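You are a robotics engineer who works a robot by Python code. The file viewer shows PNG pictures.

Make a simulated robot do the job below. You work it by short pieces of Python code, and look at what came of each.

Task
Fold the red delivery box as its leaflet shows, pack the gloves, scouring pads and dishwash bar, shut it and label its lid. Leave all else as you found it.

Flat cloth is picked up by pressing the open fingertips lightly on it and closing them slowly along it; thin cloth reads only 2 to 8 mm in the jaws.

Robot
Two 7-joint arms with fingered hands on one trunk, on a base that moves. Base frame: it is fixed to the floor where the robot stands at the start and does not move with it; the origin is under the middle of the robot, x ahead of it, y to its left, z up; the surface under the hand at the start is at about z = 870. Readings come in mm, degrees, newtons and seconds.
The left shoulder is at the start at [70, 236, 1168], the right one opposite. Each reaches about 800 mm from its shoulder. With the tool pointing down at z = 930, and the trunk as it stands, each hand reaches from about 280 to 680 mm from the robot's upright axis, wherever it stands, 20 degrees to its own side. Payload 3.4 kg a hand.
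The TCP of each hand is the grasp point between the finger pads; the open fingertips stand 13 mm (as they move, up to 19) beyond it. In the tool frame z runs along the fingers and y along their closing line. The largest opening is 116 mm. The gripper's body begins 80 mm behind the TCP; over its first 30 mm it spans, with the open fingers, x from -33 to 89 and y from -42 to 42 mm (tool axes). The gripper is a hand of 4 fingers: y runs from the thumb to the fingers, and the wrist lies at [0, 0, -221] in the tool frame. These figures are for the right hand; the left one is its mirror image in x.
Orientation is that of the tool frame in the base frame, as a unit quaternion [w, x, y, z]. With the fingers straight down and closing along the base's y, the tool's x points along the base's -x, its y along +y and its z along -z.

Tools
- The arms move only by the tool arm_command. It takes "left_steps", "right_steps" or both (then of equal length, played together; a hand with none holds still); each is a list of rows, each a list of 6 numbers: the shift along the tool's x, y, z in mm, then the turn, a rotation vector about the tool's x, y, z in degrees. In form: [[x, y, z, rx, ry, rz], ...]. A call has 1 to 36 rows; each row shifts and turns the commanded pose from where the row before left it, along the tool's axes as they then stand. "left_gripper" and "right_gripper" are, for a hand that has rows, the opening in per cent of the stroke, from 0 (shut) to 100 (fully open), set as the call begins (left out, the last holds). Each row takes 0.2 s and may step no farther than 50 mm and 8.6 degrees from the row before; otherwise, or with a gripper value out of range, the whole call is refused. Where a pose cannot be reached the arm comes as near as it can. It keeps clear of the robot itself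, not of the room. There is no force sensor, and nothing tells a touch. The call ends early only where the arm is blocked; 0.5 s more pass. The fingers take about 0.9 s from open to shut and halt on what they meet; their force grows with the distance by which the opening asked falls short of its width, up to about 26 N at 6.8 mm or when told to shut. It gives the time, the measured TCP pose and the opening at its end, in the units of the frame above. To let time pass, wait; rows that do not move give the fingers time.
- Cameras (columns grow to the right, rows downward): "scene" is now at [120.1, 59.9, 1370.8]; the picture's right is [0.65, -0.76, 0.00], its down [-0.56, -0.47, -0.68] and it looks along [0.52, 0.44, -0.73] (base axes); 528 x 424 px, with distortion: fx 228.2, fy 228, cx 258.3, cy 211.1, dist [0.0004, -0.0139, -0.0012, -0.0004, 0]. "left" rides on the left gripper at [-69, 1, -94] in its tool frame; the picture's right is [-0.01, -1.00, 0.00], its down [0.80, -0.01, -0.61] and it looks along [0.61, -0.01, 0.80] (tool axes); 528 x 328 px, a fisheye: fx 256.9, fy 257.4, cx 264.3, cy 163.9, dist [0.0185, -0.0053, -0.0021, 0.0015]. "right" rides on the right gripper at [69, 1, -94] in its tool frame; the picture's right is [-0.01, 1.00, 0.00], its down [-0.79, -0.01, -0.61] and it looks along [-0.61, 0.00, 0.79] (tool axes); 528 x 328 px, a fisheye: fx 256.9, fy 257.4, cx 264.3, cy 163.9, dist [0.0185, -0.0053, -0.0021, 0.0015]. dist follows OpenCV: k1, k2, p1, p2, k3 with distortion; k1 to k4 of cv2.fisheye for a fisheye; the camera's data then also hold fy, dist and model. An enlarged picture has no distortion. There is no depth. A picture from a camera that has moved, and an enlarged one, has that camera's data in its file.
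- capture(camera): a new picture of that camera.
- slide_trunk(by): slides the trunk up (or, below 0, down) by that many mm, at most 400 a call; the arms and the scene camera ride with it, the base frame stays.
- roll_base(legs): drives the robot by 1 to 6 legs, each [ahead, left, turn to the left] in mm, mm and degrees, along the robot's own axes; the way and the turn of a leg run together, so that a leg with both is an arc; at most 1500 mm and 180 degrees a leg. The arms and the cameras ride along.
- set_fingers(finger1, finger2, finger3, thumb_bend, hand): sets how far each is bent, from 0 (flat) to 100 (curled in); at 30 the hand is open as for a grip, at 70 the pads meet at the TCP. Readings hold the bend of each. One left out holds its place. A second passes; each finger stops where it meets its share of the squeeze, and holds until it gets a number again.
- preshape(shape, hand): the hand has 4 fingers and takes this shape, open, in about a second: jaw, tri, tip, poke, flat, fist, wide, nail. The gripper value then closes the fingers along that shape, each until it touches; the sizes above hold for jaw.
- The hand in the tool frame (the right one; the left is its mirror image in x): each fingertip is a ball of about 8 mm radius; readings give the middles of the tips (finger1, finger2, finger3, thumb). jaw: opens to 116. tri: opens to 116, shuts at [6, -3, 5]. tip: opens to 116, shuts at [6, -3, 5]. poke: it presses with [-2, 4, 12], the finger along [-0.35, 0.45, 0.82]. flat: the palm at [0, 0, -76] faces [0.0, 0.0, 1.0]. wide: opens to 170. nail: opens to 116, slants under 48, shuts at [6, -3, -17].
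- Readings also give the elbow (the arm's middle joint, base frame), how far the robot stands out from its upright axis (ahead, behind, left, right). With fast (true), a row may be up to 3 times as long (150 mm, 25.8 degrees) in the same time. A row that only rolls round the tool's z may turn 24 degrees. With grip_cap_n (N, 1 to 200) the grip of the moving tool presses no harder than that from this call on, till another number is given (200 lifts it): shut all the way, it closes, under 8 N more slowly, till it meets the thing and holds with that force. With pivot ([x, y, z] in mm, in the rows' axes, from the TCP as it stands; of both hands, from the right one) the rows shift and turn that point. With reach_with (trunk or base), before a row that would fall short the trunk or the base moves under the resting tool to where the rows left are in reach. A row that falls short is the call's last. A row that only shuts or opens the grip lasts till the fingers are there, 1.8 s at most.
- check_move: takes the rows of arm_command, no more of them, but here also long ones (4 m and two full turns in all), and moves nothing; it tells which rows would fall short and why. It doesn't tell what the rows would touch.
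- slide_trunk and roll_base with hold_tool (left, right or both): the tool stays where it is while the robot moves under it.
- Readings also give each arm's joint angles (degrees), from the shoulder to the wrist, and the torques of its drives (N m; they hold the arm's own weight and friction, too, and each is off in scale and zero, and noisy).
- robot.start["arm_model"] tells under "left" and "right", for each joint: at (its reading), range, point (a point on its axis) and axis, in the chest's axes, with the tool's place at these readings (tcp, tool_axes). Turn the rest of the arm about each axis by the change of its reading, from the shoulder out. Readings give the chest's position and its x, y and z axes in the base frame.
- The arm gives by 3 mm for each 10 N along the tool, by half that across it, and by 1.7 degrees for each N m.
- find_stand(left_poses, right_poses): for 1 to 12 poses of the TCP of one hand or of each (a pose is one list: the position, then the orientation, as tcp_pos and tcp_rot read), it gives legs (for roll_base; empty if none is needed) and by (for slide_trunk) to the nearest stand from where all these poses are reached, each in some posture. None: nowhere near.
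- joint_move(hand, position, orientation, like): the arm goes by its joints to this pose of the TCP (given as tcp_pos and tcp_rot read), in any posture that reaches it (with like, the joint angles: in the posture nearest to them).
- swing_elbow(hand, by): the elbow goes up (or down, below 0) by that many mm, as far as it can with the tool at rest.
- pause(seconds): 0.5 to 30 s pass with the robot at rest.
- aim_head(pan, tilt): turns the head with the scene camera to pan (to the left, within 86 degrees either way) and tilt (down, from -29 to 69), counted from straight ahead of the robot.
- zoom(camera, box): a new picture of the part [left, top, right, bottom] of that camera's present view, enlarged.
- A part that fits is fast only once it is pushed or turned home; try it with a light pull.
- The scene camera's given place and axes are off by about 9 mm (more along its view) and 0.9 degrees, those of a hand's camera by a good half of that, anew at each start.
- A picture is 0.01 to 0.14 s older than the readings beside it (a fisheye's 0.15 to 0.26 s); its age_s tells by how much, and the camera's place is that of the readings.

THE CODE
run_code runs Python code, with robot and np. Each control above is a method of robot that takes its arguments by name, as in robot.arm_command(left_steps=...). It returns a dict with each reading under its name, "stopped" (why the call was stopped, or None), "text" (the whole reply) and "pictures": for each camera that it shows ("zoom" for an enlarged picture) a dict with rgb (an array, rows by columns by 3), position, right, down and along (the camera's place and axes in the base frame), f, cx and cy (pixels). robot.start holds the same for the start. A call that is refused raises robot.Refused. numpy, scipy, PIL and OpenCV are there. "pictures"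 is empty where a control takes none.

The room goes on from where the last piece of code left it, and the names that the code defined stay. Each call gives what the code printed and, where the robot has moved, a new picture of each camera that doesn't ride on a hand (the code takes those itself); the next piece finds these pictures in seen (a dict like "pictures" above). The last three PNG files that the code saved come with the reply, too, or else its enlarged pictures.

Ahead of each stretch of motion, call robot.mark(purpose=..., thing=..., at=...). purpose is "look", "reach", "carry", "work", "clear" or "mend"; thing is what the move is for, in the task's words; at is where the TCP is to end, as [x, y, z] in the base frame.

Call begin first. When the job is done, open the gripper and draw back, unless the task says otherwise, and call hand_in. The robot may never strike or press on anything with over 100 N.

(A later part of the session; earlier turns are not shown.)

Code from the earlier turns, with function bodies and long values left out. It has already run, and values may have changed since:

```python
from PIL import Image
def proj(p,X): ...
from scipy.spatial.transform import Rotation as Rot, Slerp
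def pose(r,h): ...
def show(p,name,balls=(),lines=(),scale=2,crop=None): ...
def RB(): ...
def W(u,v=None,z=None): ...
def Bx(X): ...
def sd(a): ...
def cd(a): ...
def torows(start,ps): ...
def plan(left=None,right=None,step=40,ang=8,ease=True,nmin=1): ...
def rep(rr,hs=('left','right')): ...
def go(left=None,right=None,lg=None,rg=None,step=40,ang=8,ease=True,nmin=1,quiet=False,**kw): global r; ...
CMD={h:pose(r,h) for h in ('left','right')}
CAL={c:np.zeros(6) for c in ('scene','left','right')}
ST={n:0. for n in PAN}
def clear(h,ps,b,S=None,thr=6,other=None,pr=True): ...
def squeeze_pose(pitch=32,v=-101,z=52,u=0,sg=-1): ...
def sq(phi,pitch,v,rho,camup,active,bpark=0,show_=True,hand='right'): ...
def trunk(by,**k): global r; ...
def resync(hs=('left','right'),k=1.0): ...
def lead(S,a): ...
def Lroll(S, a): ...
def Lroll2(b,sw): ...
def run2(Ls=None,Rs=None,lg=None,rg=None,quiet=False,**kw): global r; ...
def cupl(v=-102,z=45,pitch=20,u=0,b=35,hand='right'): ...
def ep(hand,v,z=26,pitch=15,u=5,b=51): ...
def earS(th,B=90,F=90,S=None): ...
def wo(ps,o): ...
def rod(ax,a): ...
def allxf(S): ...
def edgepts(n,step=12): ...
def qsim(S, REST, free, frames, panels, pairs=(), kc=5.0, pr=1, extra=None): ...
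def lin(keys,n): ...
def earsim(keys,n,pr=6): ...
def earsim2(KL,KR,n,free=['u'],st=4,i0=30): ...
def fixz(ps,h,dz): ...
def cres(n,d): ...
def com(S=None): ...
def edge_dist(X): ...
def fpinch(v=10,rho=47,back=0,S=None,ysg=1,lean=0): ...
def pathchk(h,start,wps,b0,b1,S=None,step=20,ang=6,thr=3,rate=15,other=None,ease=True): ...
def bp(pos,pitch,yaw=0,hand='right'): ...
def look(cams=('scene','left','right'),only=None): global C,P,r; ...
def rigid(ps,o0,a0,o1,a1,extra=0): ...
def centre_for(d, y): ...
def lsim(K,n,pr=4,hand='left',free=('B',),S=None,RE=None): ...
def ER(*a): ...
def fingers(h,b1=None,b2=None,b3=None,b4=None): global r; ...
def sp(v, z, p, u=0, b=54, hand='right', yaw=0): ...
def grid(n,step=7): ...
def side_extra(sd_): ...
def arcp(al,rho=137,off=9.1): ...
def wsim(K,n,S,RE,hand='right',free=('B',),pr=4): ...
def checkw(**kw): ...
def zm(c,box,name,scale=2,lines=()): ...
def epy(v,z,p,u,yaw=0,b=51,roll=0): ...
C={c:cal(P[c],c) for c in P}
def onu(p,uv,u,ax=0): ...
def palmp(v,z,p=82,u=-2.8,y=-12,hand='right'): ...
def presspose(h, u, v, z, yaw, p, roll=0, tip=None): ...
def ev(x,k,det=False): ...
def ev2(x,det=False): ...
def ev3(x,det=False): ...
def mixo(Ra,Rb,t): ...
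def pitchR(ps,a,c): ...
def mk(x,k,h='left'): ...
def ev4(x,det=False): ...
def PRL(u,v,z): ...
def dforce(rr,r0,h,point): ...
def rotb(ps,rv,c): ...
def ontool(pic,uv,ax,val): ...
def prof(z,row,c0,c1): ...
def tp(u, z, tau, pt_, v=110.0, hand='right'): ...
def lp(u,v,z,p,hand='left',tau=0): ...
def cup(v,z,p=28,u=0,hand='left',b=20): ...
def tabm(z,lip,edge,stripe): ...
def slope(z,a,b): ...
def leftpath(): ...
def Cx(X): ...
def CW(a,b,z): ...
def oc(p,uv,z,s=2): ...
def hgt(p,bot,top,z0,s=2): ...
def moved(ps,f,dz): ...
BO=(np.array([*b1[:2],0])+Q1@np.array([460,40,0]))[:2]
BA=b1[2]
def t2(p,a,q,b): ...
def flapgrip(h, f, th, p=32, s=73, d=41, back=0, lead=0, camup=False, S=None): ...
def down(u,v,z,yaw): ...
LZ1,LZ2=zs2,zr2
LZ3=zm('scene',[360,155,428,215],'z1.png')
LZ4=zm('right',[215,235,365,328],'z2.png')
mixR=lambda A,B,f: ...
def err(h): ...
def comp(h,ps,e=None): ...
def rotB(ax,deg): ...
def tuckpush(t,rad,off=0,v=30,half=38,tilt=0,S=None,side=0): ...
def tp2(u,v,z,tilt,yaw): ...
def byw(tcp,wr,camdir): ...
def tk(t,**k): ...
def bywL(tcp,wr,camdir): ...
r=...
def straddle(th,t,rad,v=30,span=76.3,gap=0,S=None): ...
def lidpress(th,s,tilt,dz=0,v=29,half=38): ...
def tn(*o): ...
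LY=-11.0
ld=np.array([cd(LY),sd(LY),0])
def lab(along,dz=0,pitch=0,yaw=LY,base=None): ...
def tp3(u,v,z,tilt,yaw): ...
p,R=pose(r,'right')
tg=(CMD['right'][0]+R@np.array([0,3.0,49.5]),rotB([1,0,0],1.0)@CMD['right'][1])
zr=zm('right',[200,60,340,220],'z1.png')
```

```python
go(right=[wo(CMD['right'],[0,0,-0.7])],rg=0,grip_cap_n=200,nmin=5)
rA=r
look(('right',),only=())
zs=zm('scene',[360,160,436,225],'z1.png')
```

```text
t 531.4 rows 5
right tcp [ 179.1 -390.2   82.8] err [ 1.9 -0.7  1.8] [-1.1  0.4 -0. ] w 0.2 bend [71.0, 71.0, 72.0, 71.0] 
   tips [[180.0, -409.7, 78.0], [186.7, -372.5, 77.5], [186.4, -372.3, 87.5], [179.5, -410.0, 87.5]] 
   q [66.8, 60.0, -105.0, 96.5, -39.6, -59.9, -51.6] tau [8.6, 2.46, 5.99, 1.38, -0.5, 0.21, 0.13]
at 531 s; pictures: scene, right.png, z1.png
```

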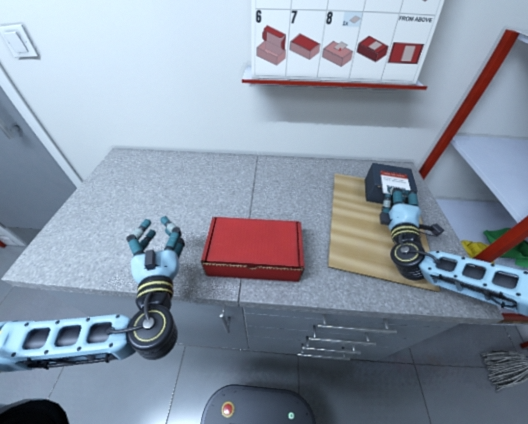

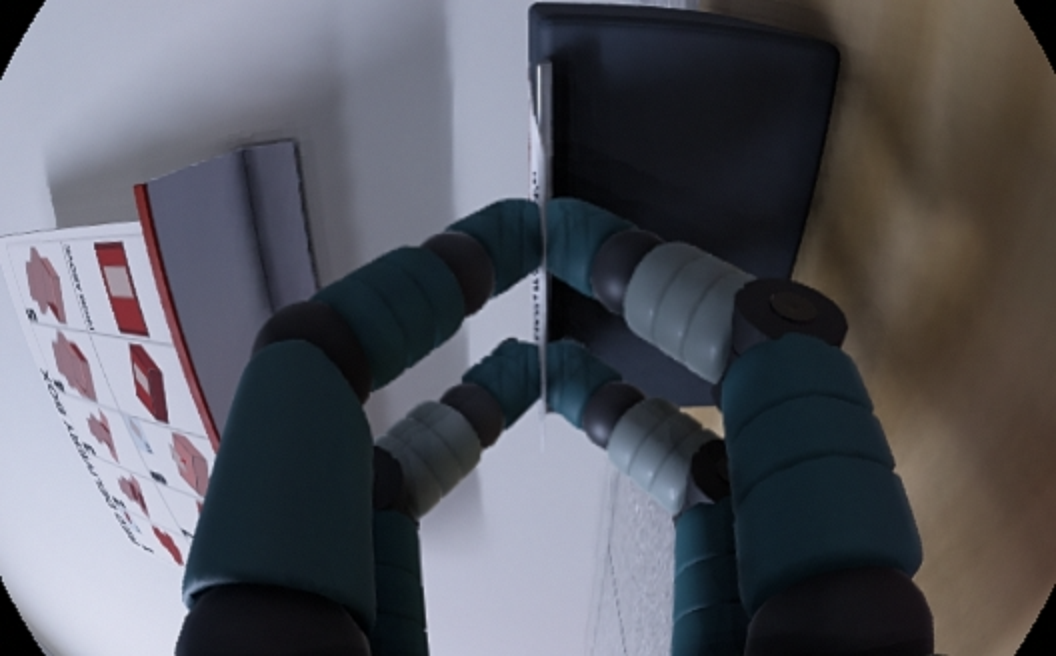

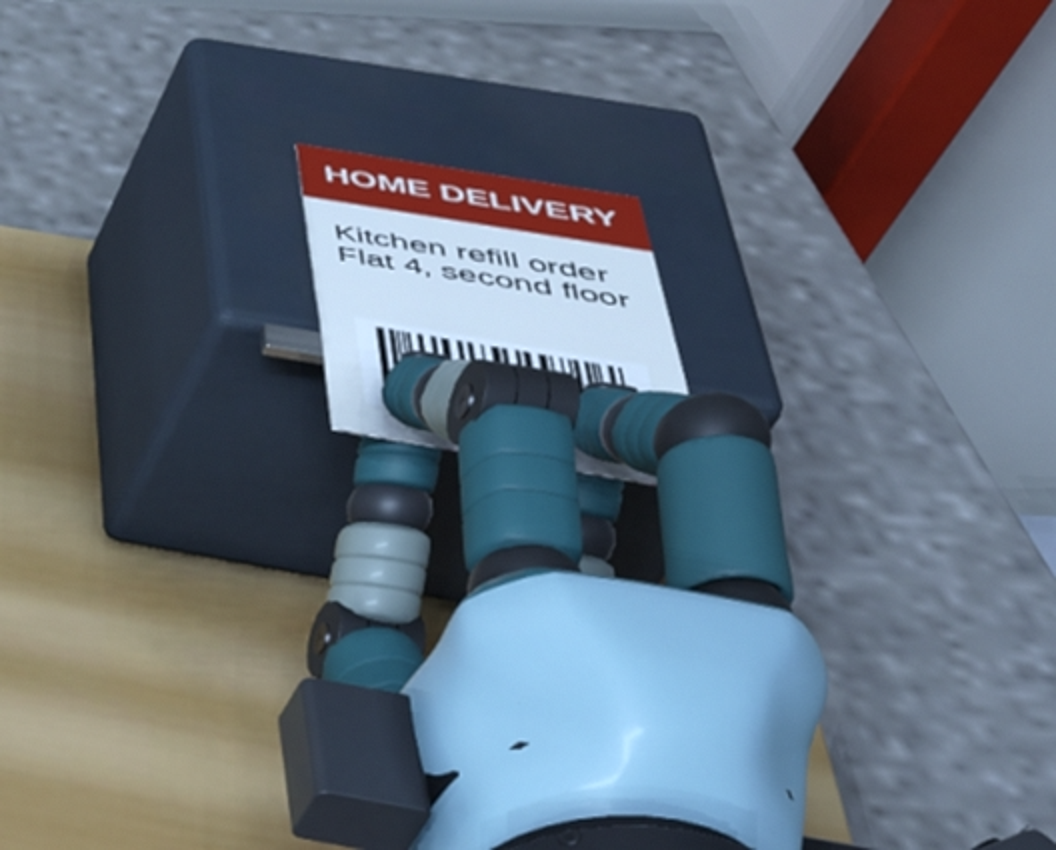

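```python
robot.mark(purpose='work',thing='label on the dispenser',at=W(187,-392,125).tolist())
p,R=pose(r,'right'); tipc=p+R@np.array([0,0,5.]); far=tipc+RB()@(ld*87.); axis=RB()@np.array([-sd(LY),cd(LY),0])
def about(ps,c,deg,ax): 
    Q=Rot.from_rotvec(ax*np.radians(deg)).as_matrix(); return (c+Q@(ps[0]-c),Q@ps[1])
G0=CMD['right']
Rw=[about(G0,far,a,axis) for a in (6,12,18,25)]; print([Bx(q[0]).round(0).tolist() for q in Rw])
go(right=Rw,ang=4.5)
print(dforce(r,rA,'right',[0,0,5]))
look(('right',),only=())
zs=zm('scene',[360,150,436,215],'z1.png')
```

```text
[[178.0, -390.0, 91.0], [179.0, -390.0, 101.0], [181.0, -390.0, 110.0], [185.0, -391.0, 121.0]]
t 533.4 rows 7
right tcp [ 186.3 -389.6  122.4] err [1.1 1.5 1.5] [-1.2  0.4  0.2] w 0.2 bend [71.0, 71.0, 72.0, 72.0] 
   tips [[183.8, -408.6, 114.7], [191.4, -371.5, 115.8], [195.3, -372.1, 125.0], [187.3, -409.2, 125.0]] 
   q [84.6, 66.4, -103.0, 105.3, 12.2, -47.9, -90.3] tau [10.81, 2.06, 8.35, 0.18, -0.62, 0.03, 0.08]
[ 2.5 -1.1  1.4]
at 533 s; pictures: scene, right.png, z1.png
```

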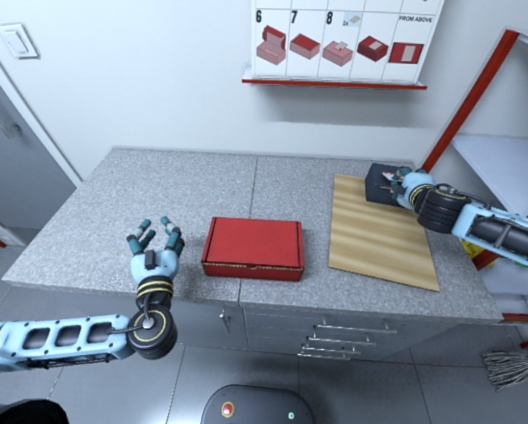

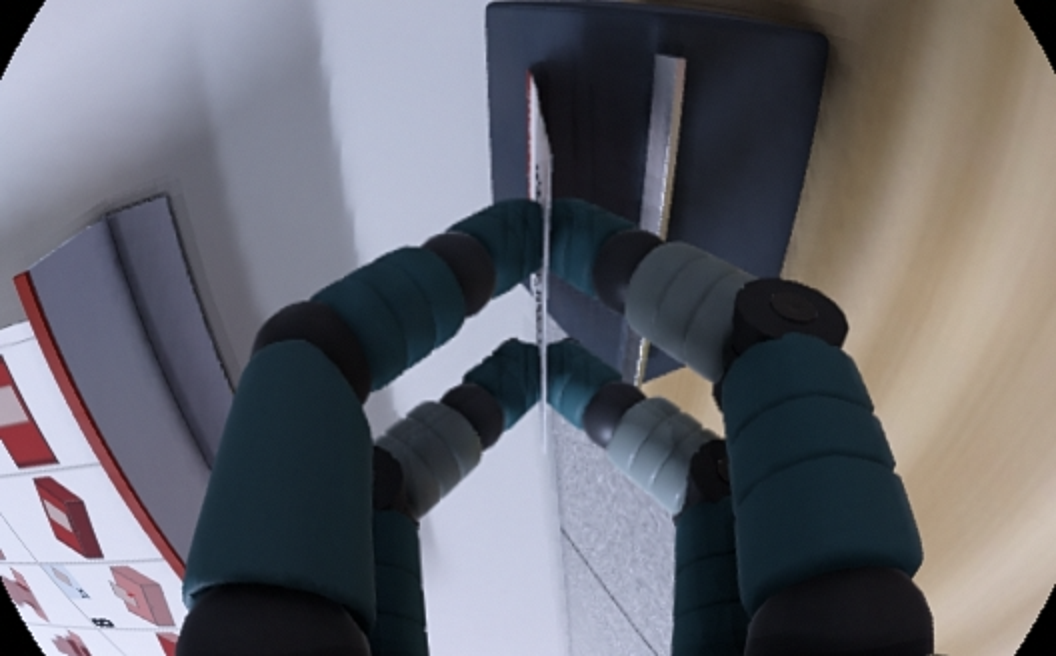

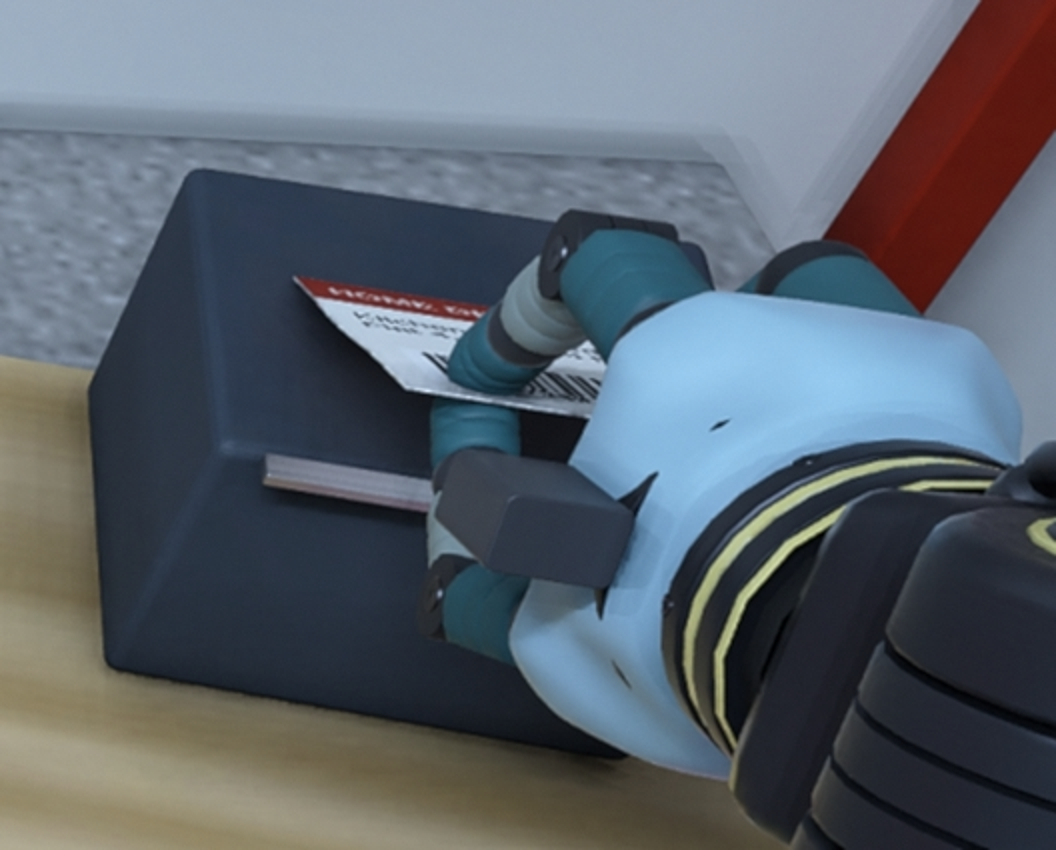

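```python
robot.mark(purpose='carry',thing='label',at=W(-30,-20,115).tolist())
G1=CMD['right']
go(right=[wo(G1,[0,0,18]),wo(G1,RB()@np.array([-8,8,42])),wo(G1,RB()@np.array([-30,40,58]))],step=14)
look(('right','scene'),only=())
zr=zm('right',[210,10,400,240],'z1.png')
zs=zm('scene',[340,135,420,205],'z2.png')
```

```text
t 535.5 rows 8
right tcp [ 158.4 -349.3  180.6] err [3.2 1.8 1.7] [-1.2  0.4  0.2] w 0.2 bend [71.0, 71.0, 72.0, 71.0] 
   tips [[155.7, -368.3, 174.6], [163.5, -331.2, 174.0], [167.3, -331.8, 183.2], [159.4, -368.9, 183.2]] 
   q [91.6, 68.3, -101.5, 117.6, 19.7, -59.2, -94.7] tau [10.06, 0.83, 8.39, 0.12, -0.76, 0.05, 0.13]
at 535 s; pictures: scene, scene.png, z1.png, z2.png
```

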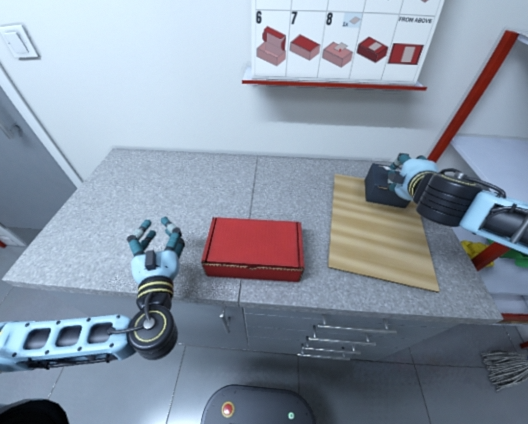

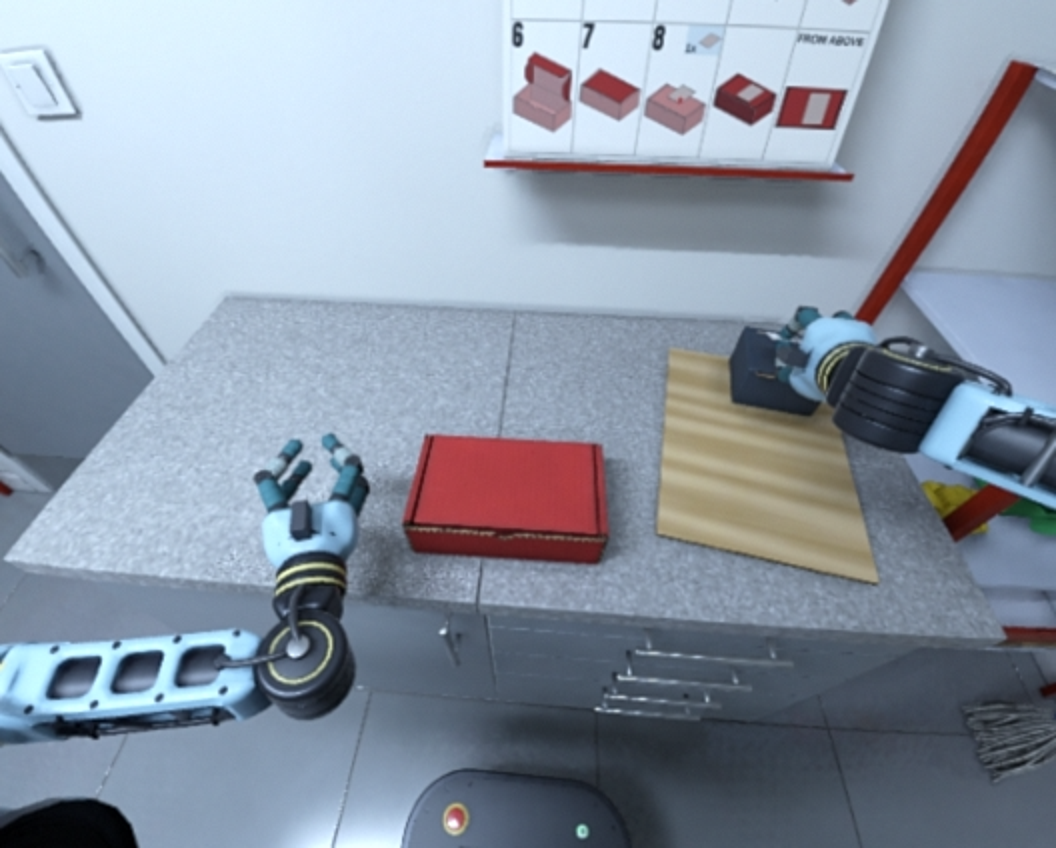

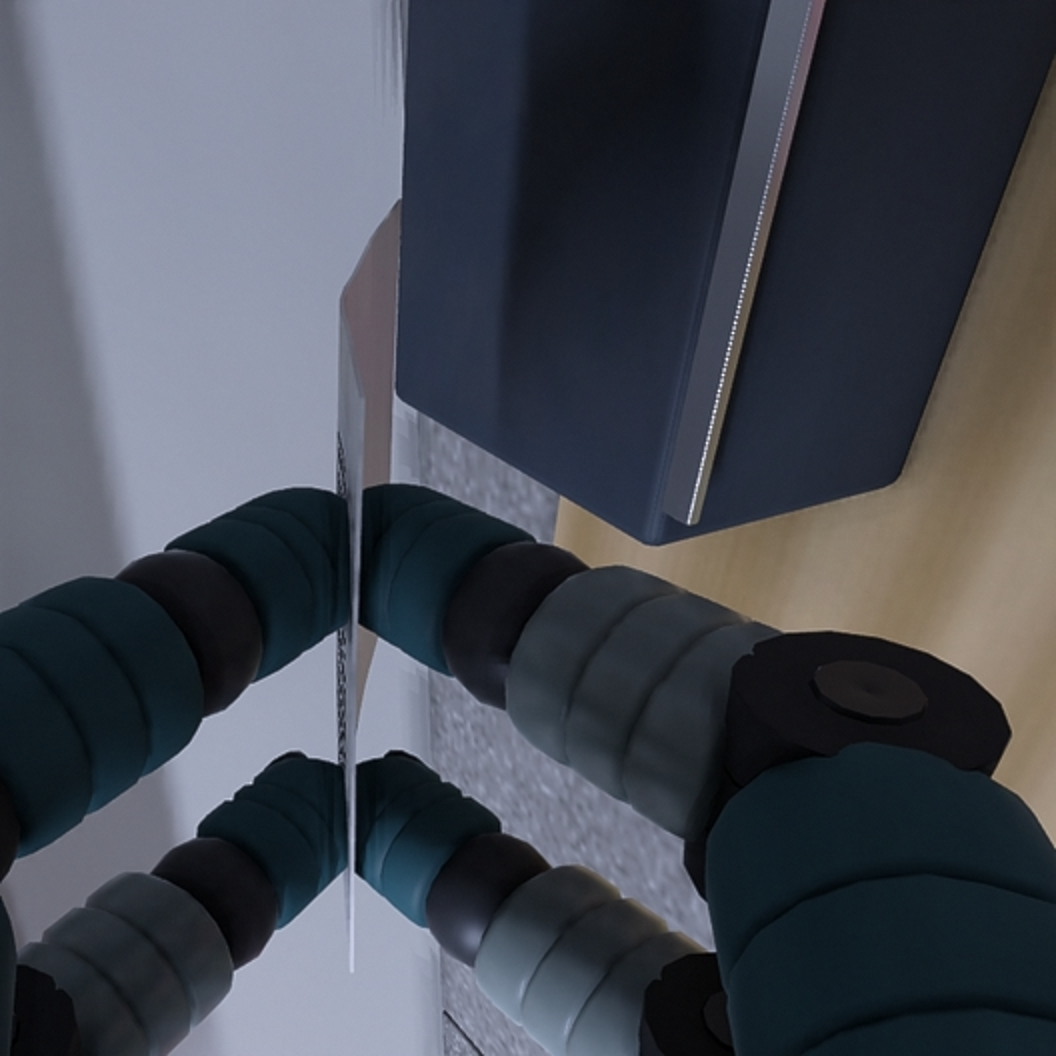

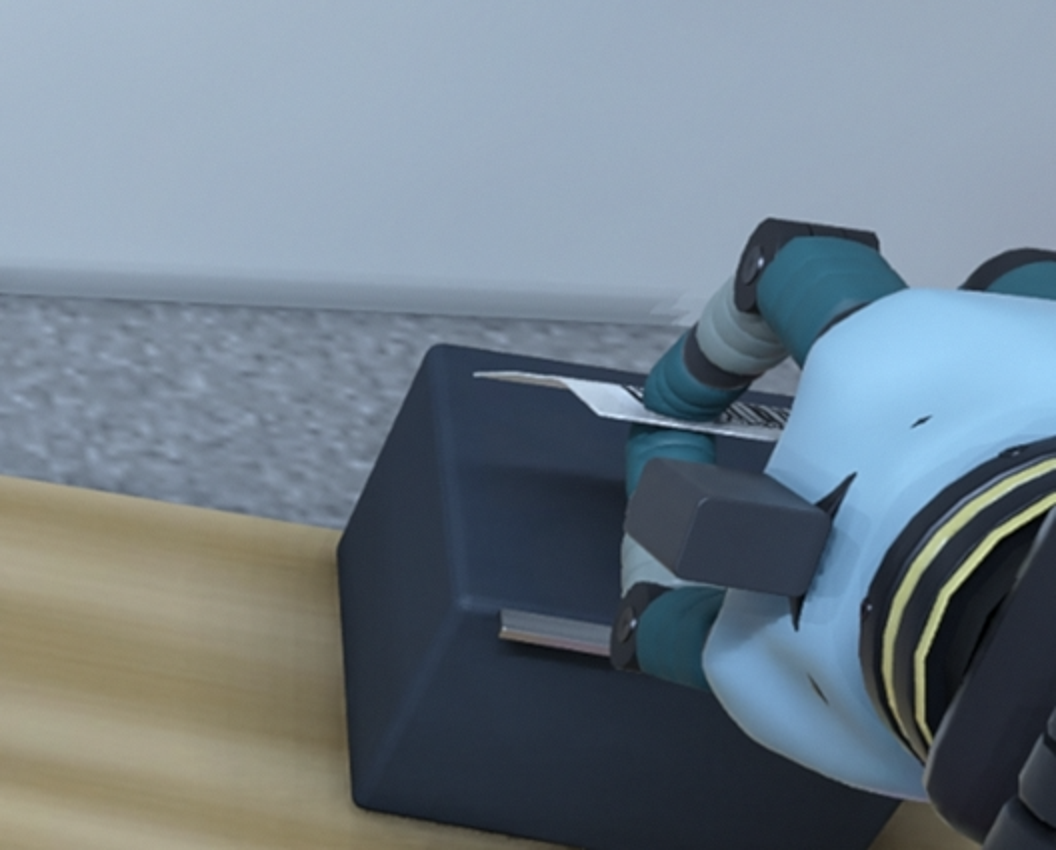

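```python
look(only=())
rep(r)
print(BO,BA,ST)
zs=zm('scene',[190,170,350,298],'zs.png')
zr=zm('right',[130,20,400,220],'zr.png')
show(C['right'],'right.png')
```

```text
left tcp [-14.1 213.8 120.9] err [-8.   0.2 -1.1] [ 0.1 -0.2  1. ] w 18.9 bend [63.0, 64.0, 64.0, 63.0] 
   tips [[-4.2, 199.1, 101.6], [-3.6, 198.2, 139.7], [-15.1, 230.9, 140.7], [-15.8, 233.1, 102.9]] 
   q [23.2, 62.5, -75.9, 138.8, -51.8, -95.5, 5.6] tau [4.39, 6.44, 3.36, 5.15, -0.72, -0.08, 0.03]
right tcp [ 158.4 -349.3  180.6] err [3.2 1.8 1.7] [-1.2  0.4  0.2] w 0.2 bend [71.0, 71.0, 72.0, 71.0] 
   tips [[155.7, -368.3, 174.6], [163.5, -331.2, 174.0], [167.3, -331.8, 183.2], [159.4, -368.9, 183.2]] 
   q [91.6, 68.3, -101.5, 117.6, 19.7, -59.2, -94.7] tau [10.06, 0.83, 8.39, 0.12, -0.76, 0.05, 0.13]
[415.52123154 146.14329369] 8.202403080280503 {'base': 0.0, 'F': np.float64(85.83918627321479), 'B': np.float64(88.77081957086897), 'lid': np.float64(91.98154093675808), 'tuck': 90, 'eFL': 90, 'eBL': 90, 'oL': 90, 'sL': 90, 'iL': 90, 'fL': 90, 'eFR': 90, 'eBR': 90, 'oR': 90, 'sR': 90, 'iR': 90, 'fR': 90, 'u': np.float64(0.049407490463708514), 'v': np.float64(0.33456213731933876), 'yaw': np.float64(-0.08104545475046553), 'z': 0, 'pitch': 0, 'roll': 0}
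at 535 s; pictures: zs.png, zr.png, right.png
```

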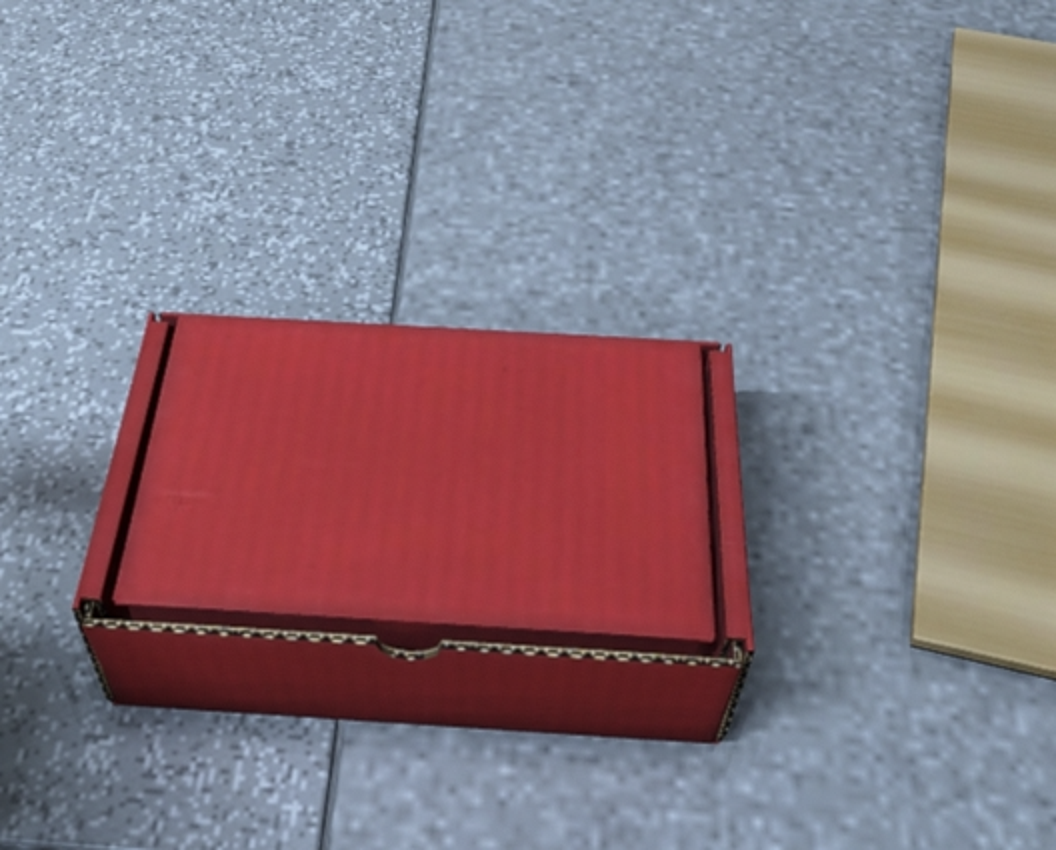

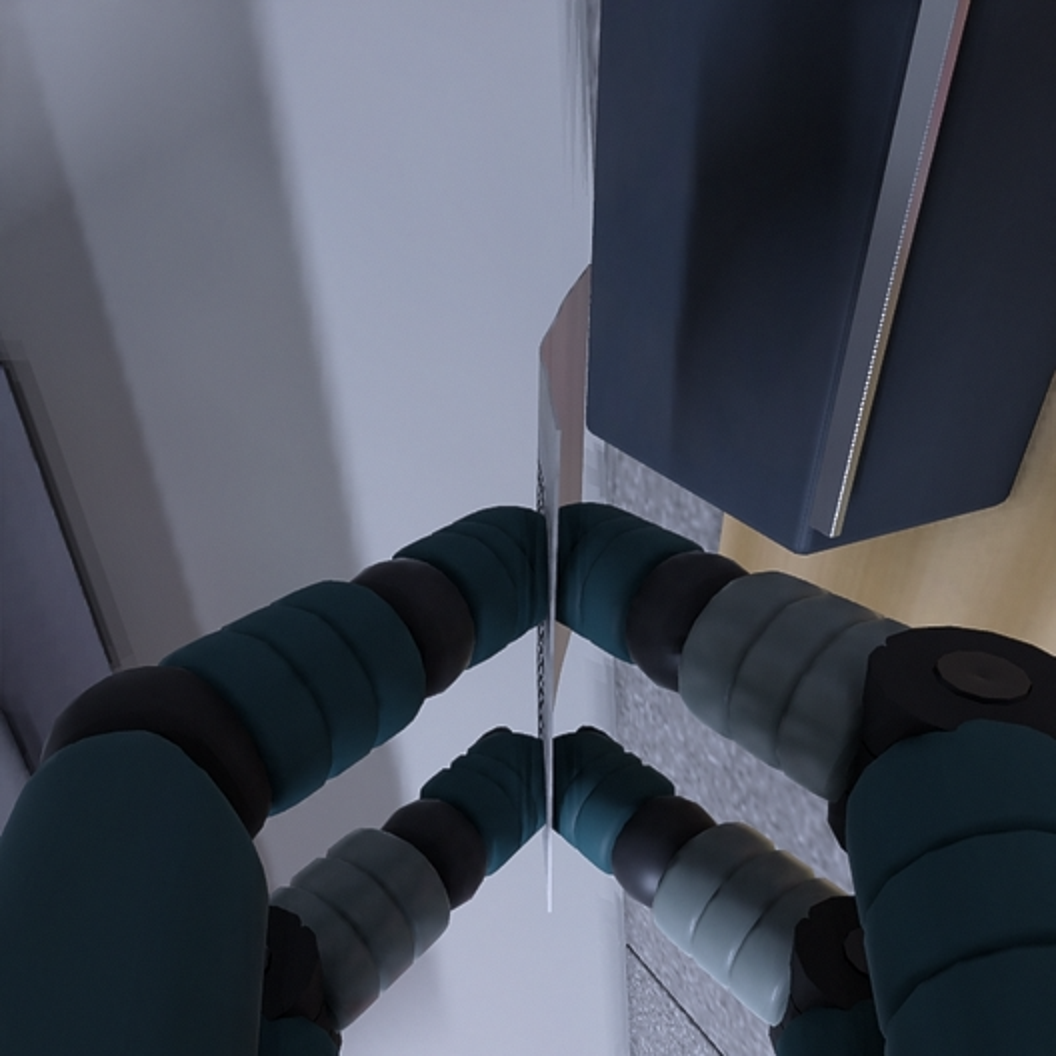

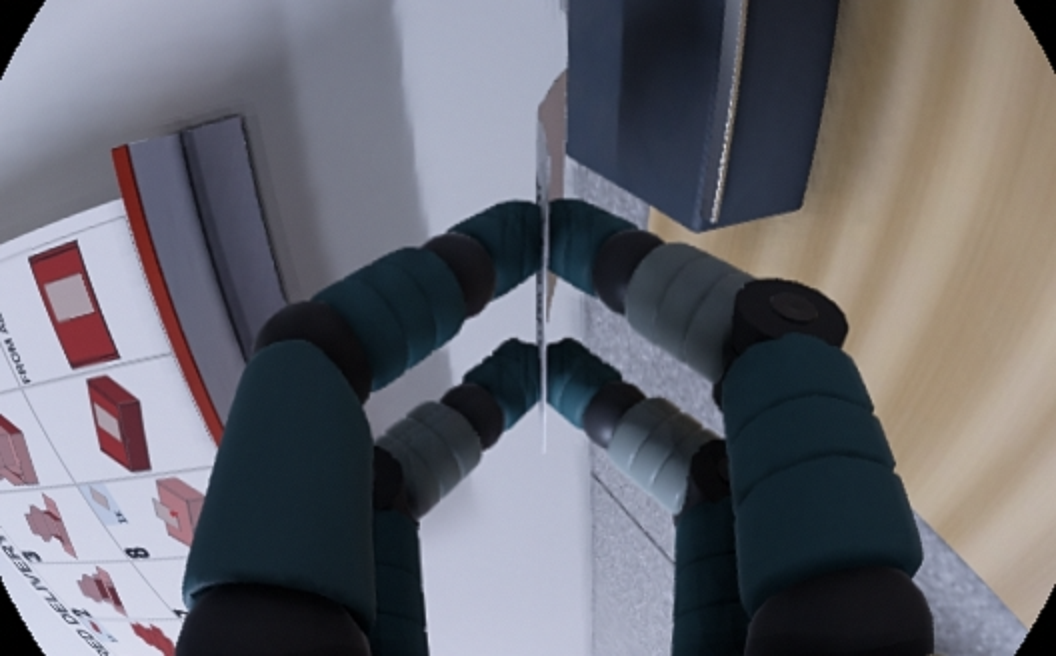

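```python
z1=zm('right',[0,100,130,300],'zl.png')
im=Image.open('zl.png').rotate(90,expand=True); im.save('zl.png')
show(C['scene'],'scene.png')
zs=zm('scene',[330,100,450,200],'zs.png')
```

```text
at 535 s; pictures: zl.png, scene.png, zs.png
```

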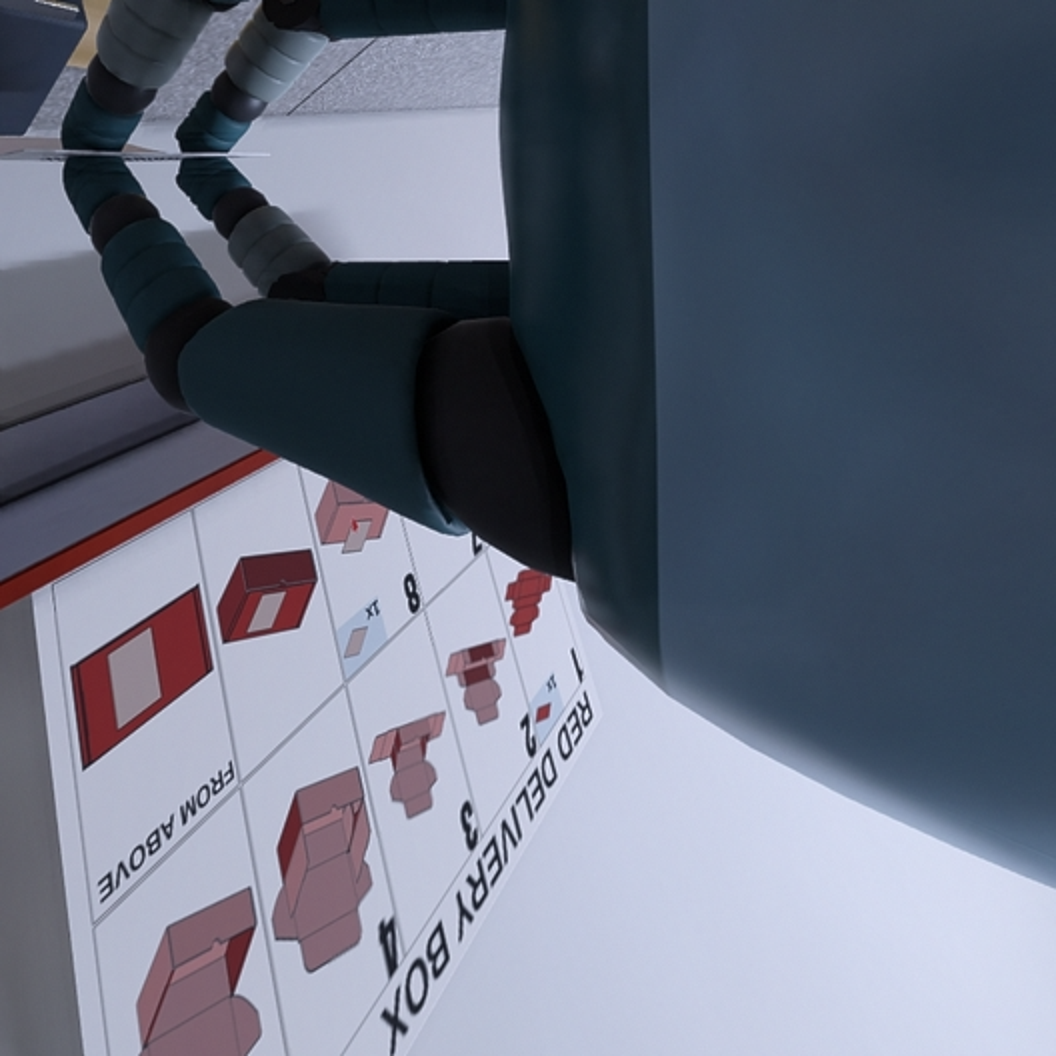

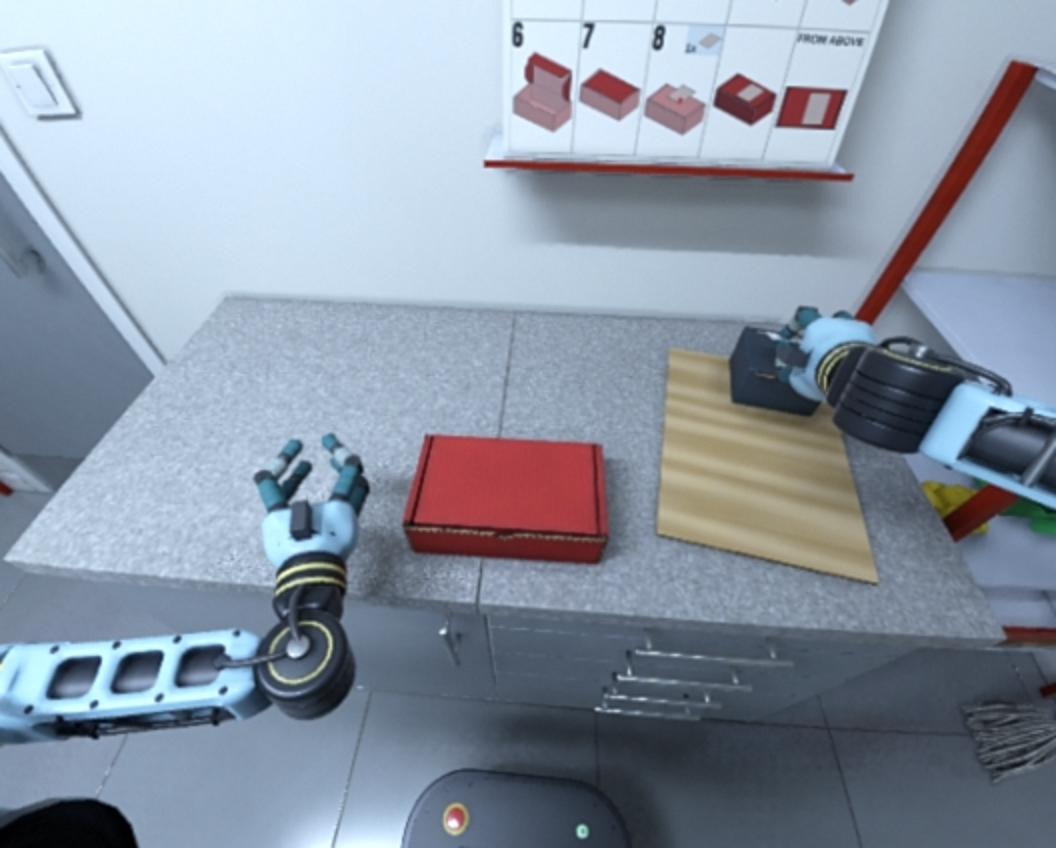

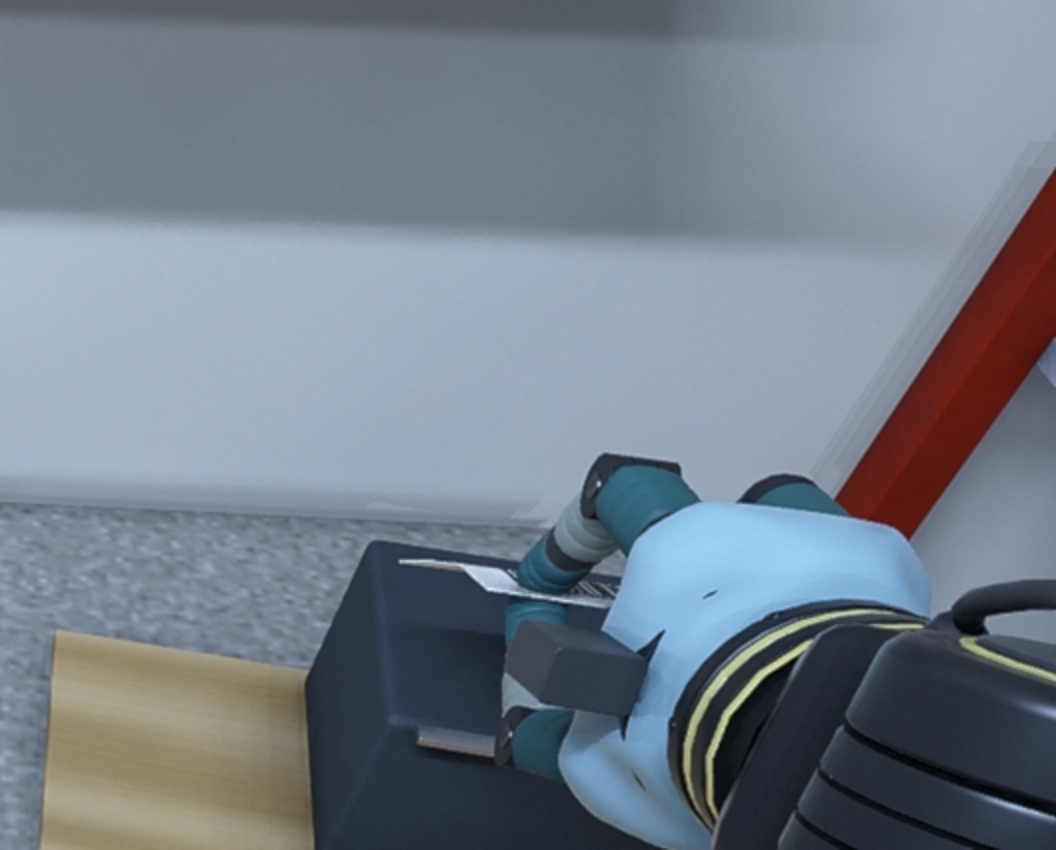

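```python
def lt(u,v,z,pitch=25,yaw=0):
    R=tp3(0,0,0,90-pitch,yaw)[1]
    return (W(u,v,z)-R@np.array([0,0,5]),R)
print(np.degrees(Rot.from_matrix(lt(0,0,0,25,-11)[1]@CMD['right'][1].T).as_rotvec()).round(2))
Hv=lt(-27,-20,134)
wps=[lt(60,-190,178,25,-6),lt(-15,-50,150,25,-1),Hv]
P_=plan(None,wps,40,8,True,1)['right']
c=robot.check_move(right_steps=torows(CMD['right'],P_+[lt(-25,-20,118),lt(-33,-20,100),lt(-60,-20,105),lt(-70,-20,130)]))
print(c['text'])
pathchk('right',CMD['right'],wps,[71]*4,[71]*4,thr=15,other=('left',pose(r,'left'),r['left_bend']))
for pitch in (20,25,30):
  for (u,z) in [(-25,118),(-30,108),(-33,100),(-34,96)]:
    for b in (71,66):
        print(pitch,u,z,b,end=' '); clear('right',lt(u,-20,z,pitch),[b]*4,thr=10)
```

```text
[-0.9  -0.15  0.41]
every row is in reach
right fingertips at the last pose, as now bent (base frame): [[350.0, 97.0, 994.0], [344.0, 135.0, 993.0], [349.0, 136.0, 1002.0], [353.0, 98.0, 1002.0]]
right 24 rows {}
20 -25 118 71 right {}
20 -25 118 66 right {}
20 -30 108 71 right {'fin1/F': 8.1}
20 -30 108 66 right {'fin1/F': 4.6, 'fin2/F': 7.2, 'fin1/lid': 8.0, 'fin2/lid': 8.0, 'fin1/tuck': 8.0, 'fin2/tuck': 8.0}
20 -33 100 71 right {'fin1/F': 1.2, 'fin2/F': 4.4, 'fin1/lid': 5.2, 'fin2/lid': 5.2, 'fin1/tuck': 5.2, 'fin2/tuck': 5.2}
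20 -33 100 66 right {'fin1/F': -2.0, 'fin2/F': 2.1, 'tip1/lid': 6.1, 'fin1/lid': 1.0, 'tip2/lid': 6.1, 'fin2/lid': 1.0, 'fin1/tuck': 1.0, 'fin2/tuck': 1.0}
20 -34 96 71 right {'fin1/F': -2.0, 'fin2/F': 1.9, 'tip1/lid': 9.2, 'fin1/lid': 2.1, 'tip2/lid': 9.2, 'fin2/lid': 2.1, 'fin1/tuck': 2.1, 'fin2/tuck': 2.1}
20 -34 96 66 right {'fin1/F': -6.0, 'fin2/F': -0.4, 'tip1/lid': 2.2, 'fin1/lid': -2.9, 'tip2/lid': 2.2, 'fin2/lid': -2.9, 'fin1/tuck': -2.9, 'fin2/tuck': -2.9}
25 -25 118 71 right {}
25 -25 118 66 right {}
25 -30 108 71 right {}
25 -30 108 66 right {'fin1/F': 8.5}
25 -33 100 71 right {'fin1/F': 4.9, 'fin2/F': 7.4, 'fin1/lid': 8.3, 'fin2/lid': 8.3, 'fin1/tuck': 8.3, 'fin2/tuck': 8.3}
25 -33 100 66 right {'fin1/F': 1.0, 'fin2/F': 4.3, 'tip1/lid': 6.6, 'fin1/lid': 3.5, 'tip2/lid': 6.6, 'fin2/lid': 3.5, 'fin1/tuck': 3.5, 'fin2/tuck': 3.5}
25 -34 96 71 right {'fin1/F': 1.6, 'fin2/F': 4.7, 'tip1/lid': 9.6, 'fin1/lid': 4.6, 'tip2/lid': 9.6, 'fin2/lid': 4.6, 'fin1/tuck': 4.6, 'fin2/tuck': 4.6}
25 -34 96 66 right {'fin1/F': -2.9, 'fin2/F': 1.4, 'tip1/lid': 2.6, 'fin1/lid': -0.2, 'tip2/lid': 2.6, 'fin2/lid': -0.2, 'fin1/tuck': -0.2, 'fin2/tuck': -0.2}
30 -25 118 71 right {}
30 -25 118 66 right {}
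30 -30 108 71 right {}
30 -30 108 66 right {}
30 -33 100 71 right {'fin1/F': 8.5}
30 -33 100 66 right {'fin1/F': 4.2, 'fin2/F': 6.9, 'tip1/lid': 7.2, 'fin1/lid': 6.1, 'tip2/lid': 7.2, 'fin2/lid': 6.2, 'fin1/tuck': 6.1, 'fin2/tuck': 6.2}
30 -34 96 71 right {'fin1/F': 4.5, 'fin2/F': 7.2, 'tip1/lid': 10.0, 'fin1/lid': 6.9, 'tip2/lid': 10.0, 'fin2/lid': 6.9, 'fin1/tuck': 6.9, 'fin2/tuck': 6.9}
30 -34 96 66 right {'fin1/F': 0.4, 'fin2/F': 3.8, 'tip1/lid': 3.2, 'fin1/lid': 2.2, 'tip2/lid': 3.2, 'fin2/lid': 2.2, 'fin1/tuck': 2.5, 'fin2/tuck': 2.5}
at 535 s; pictures: scene
```

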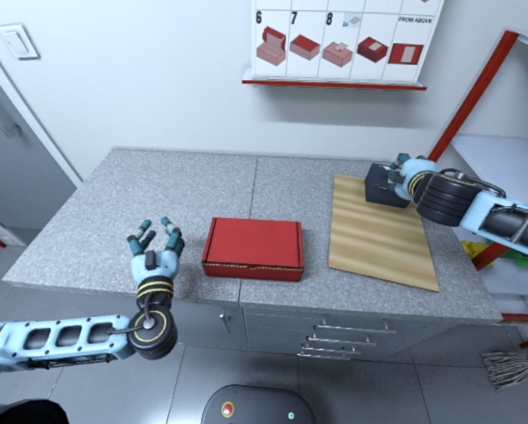

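```python
Hv=lt(-27,-20,137)
robot.mark(purpose='carry',thing='label',at=[float(x) for x in lt(-33,-20,102)[0]])
go(None,[lt(60,-190,178,25,-6),lt(-15,-50,152,25,-1),Hv],step=35)
look(only=())
zs=zm('scene',[205,180,315,268],'zs.png')
zr=zm('right',[150,0,400,230],'zr.png')
show(C['left'],'left.png')
```

```text
t 539.4 rows 14
right tcp [-29.  -20.1 135.9] err [ 2.5 -0.1 -3.2] [-0.9  0.7  0.2] w 0.2 bend [71.0, 71.0, 72.0, 71.0] 
   tips [[-27.9, -39.3, 130.0], [-27.6, -1.4, 129.1], [-23.7, -1.2, 138.3], [-23.6, -39.3, 137.5]] 
   q [81.7, 10.5, -103.9, 127.6, 15.3, -112.0, -71.2] tau [9.65, 0.96, 6.92, 1.06, -0.83, -0.14, 0.14]
at 539 s; pictures: scene, zs.png, zr.png, left.png
```

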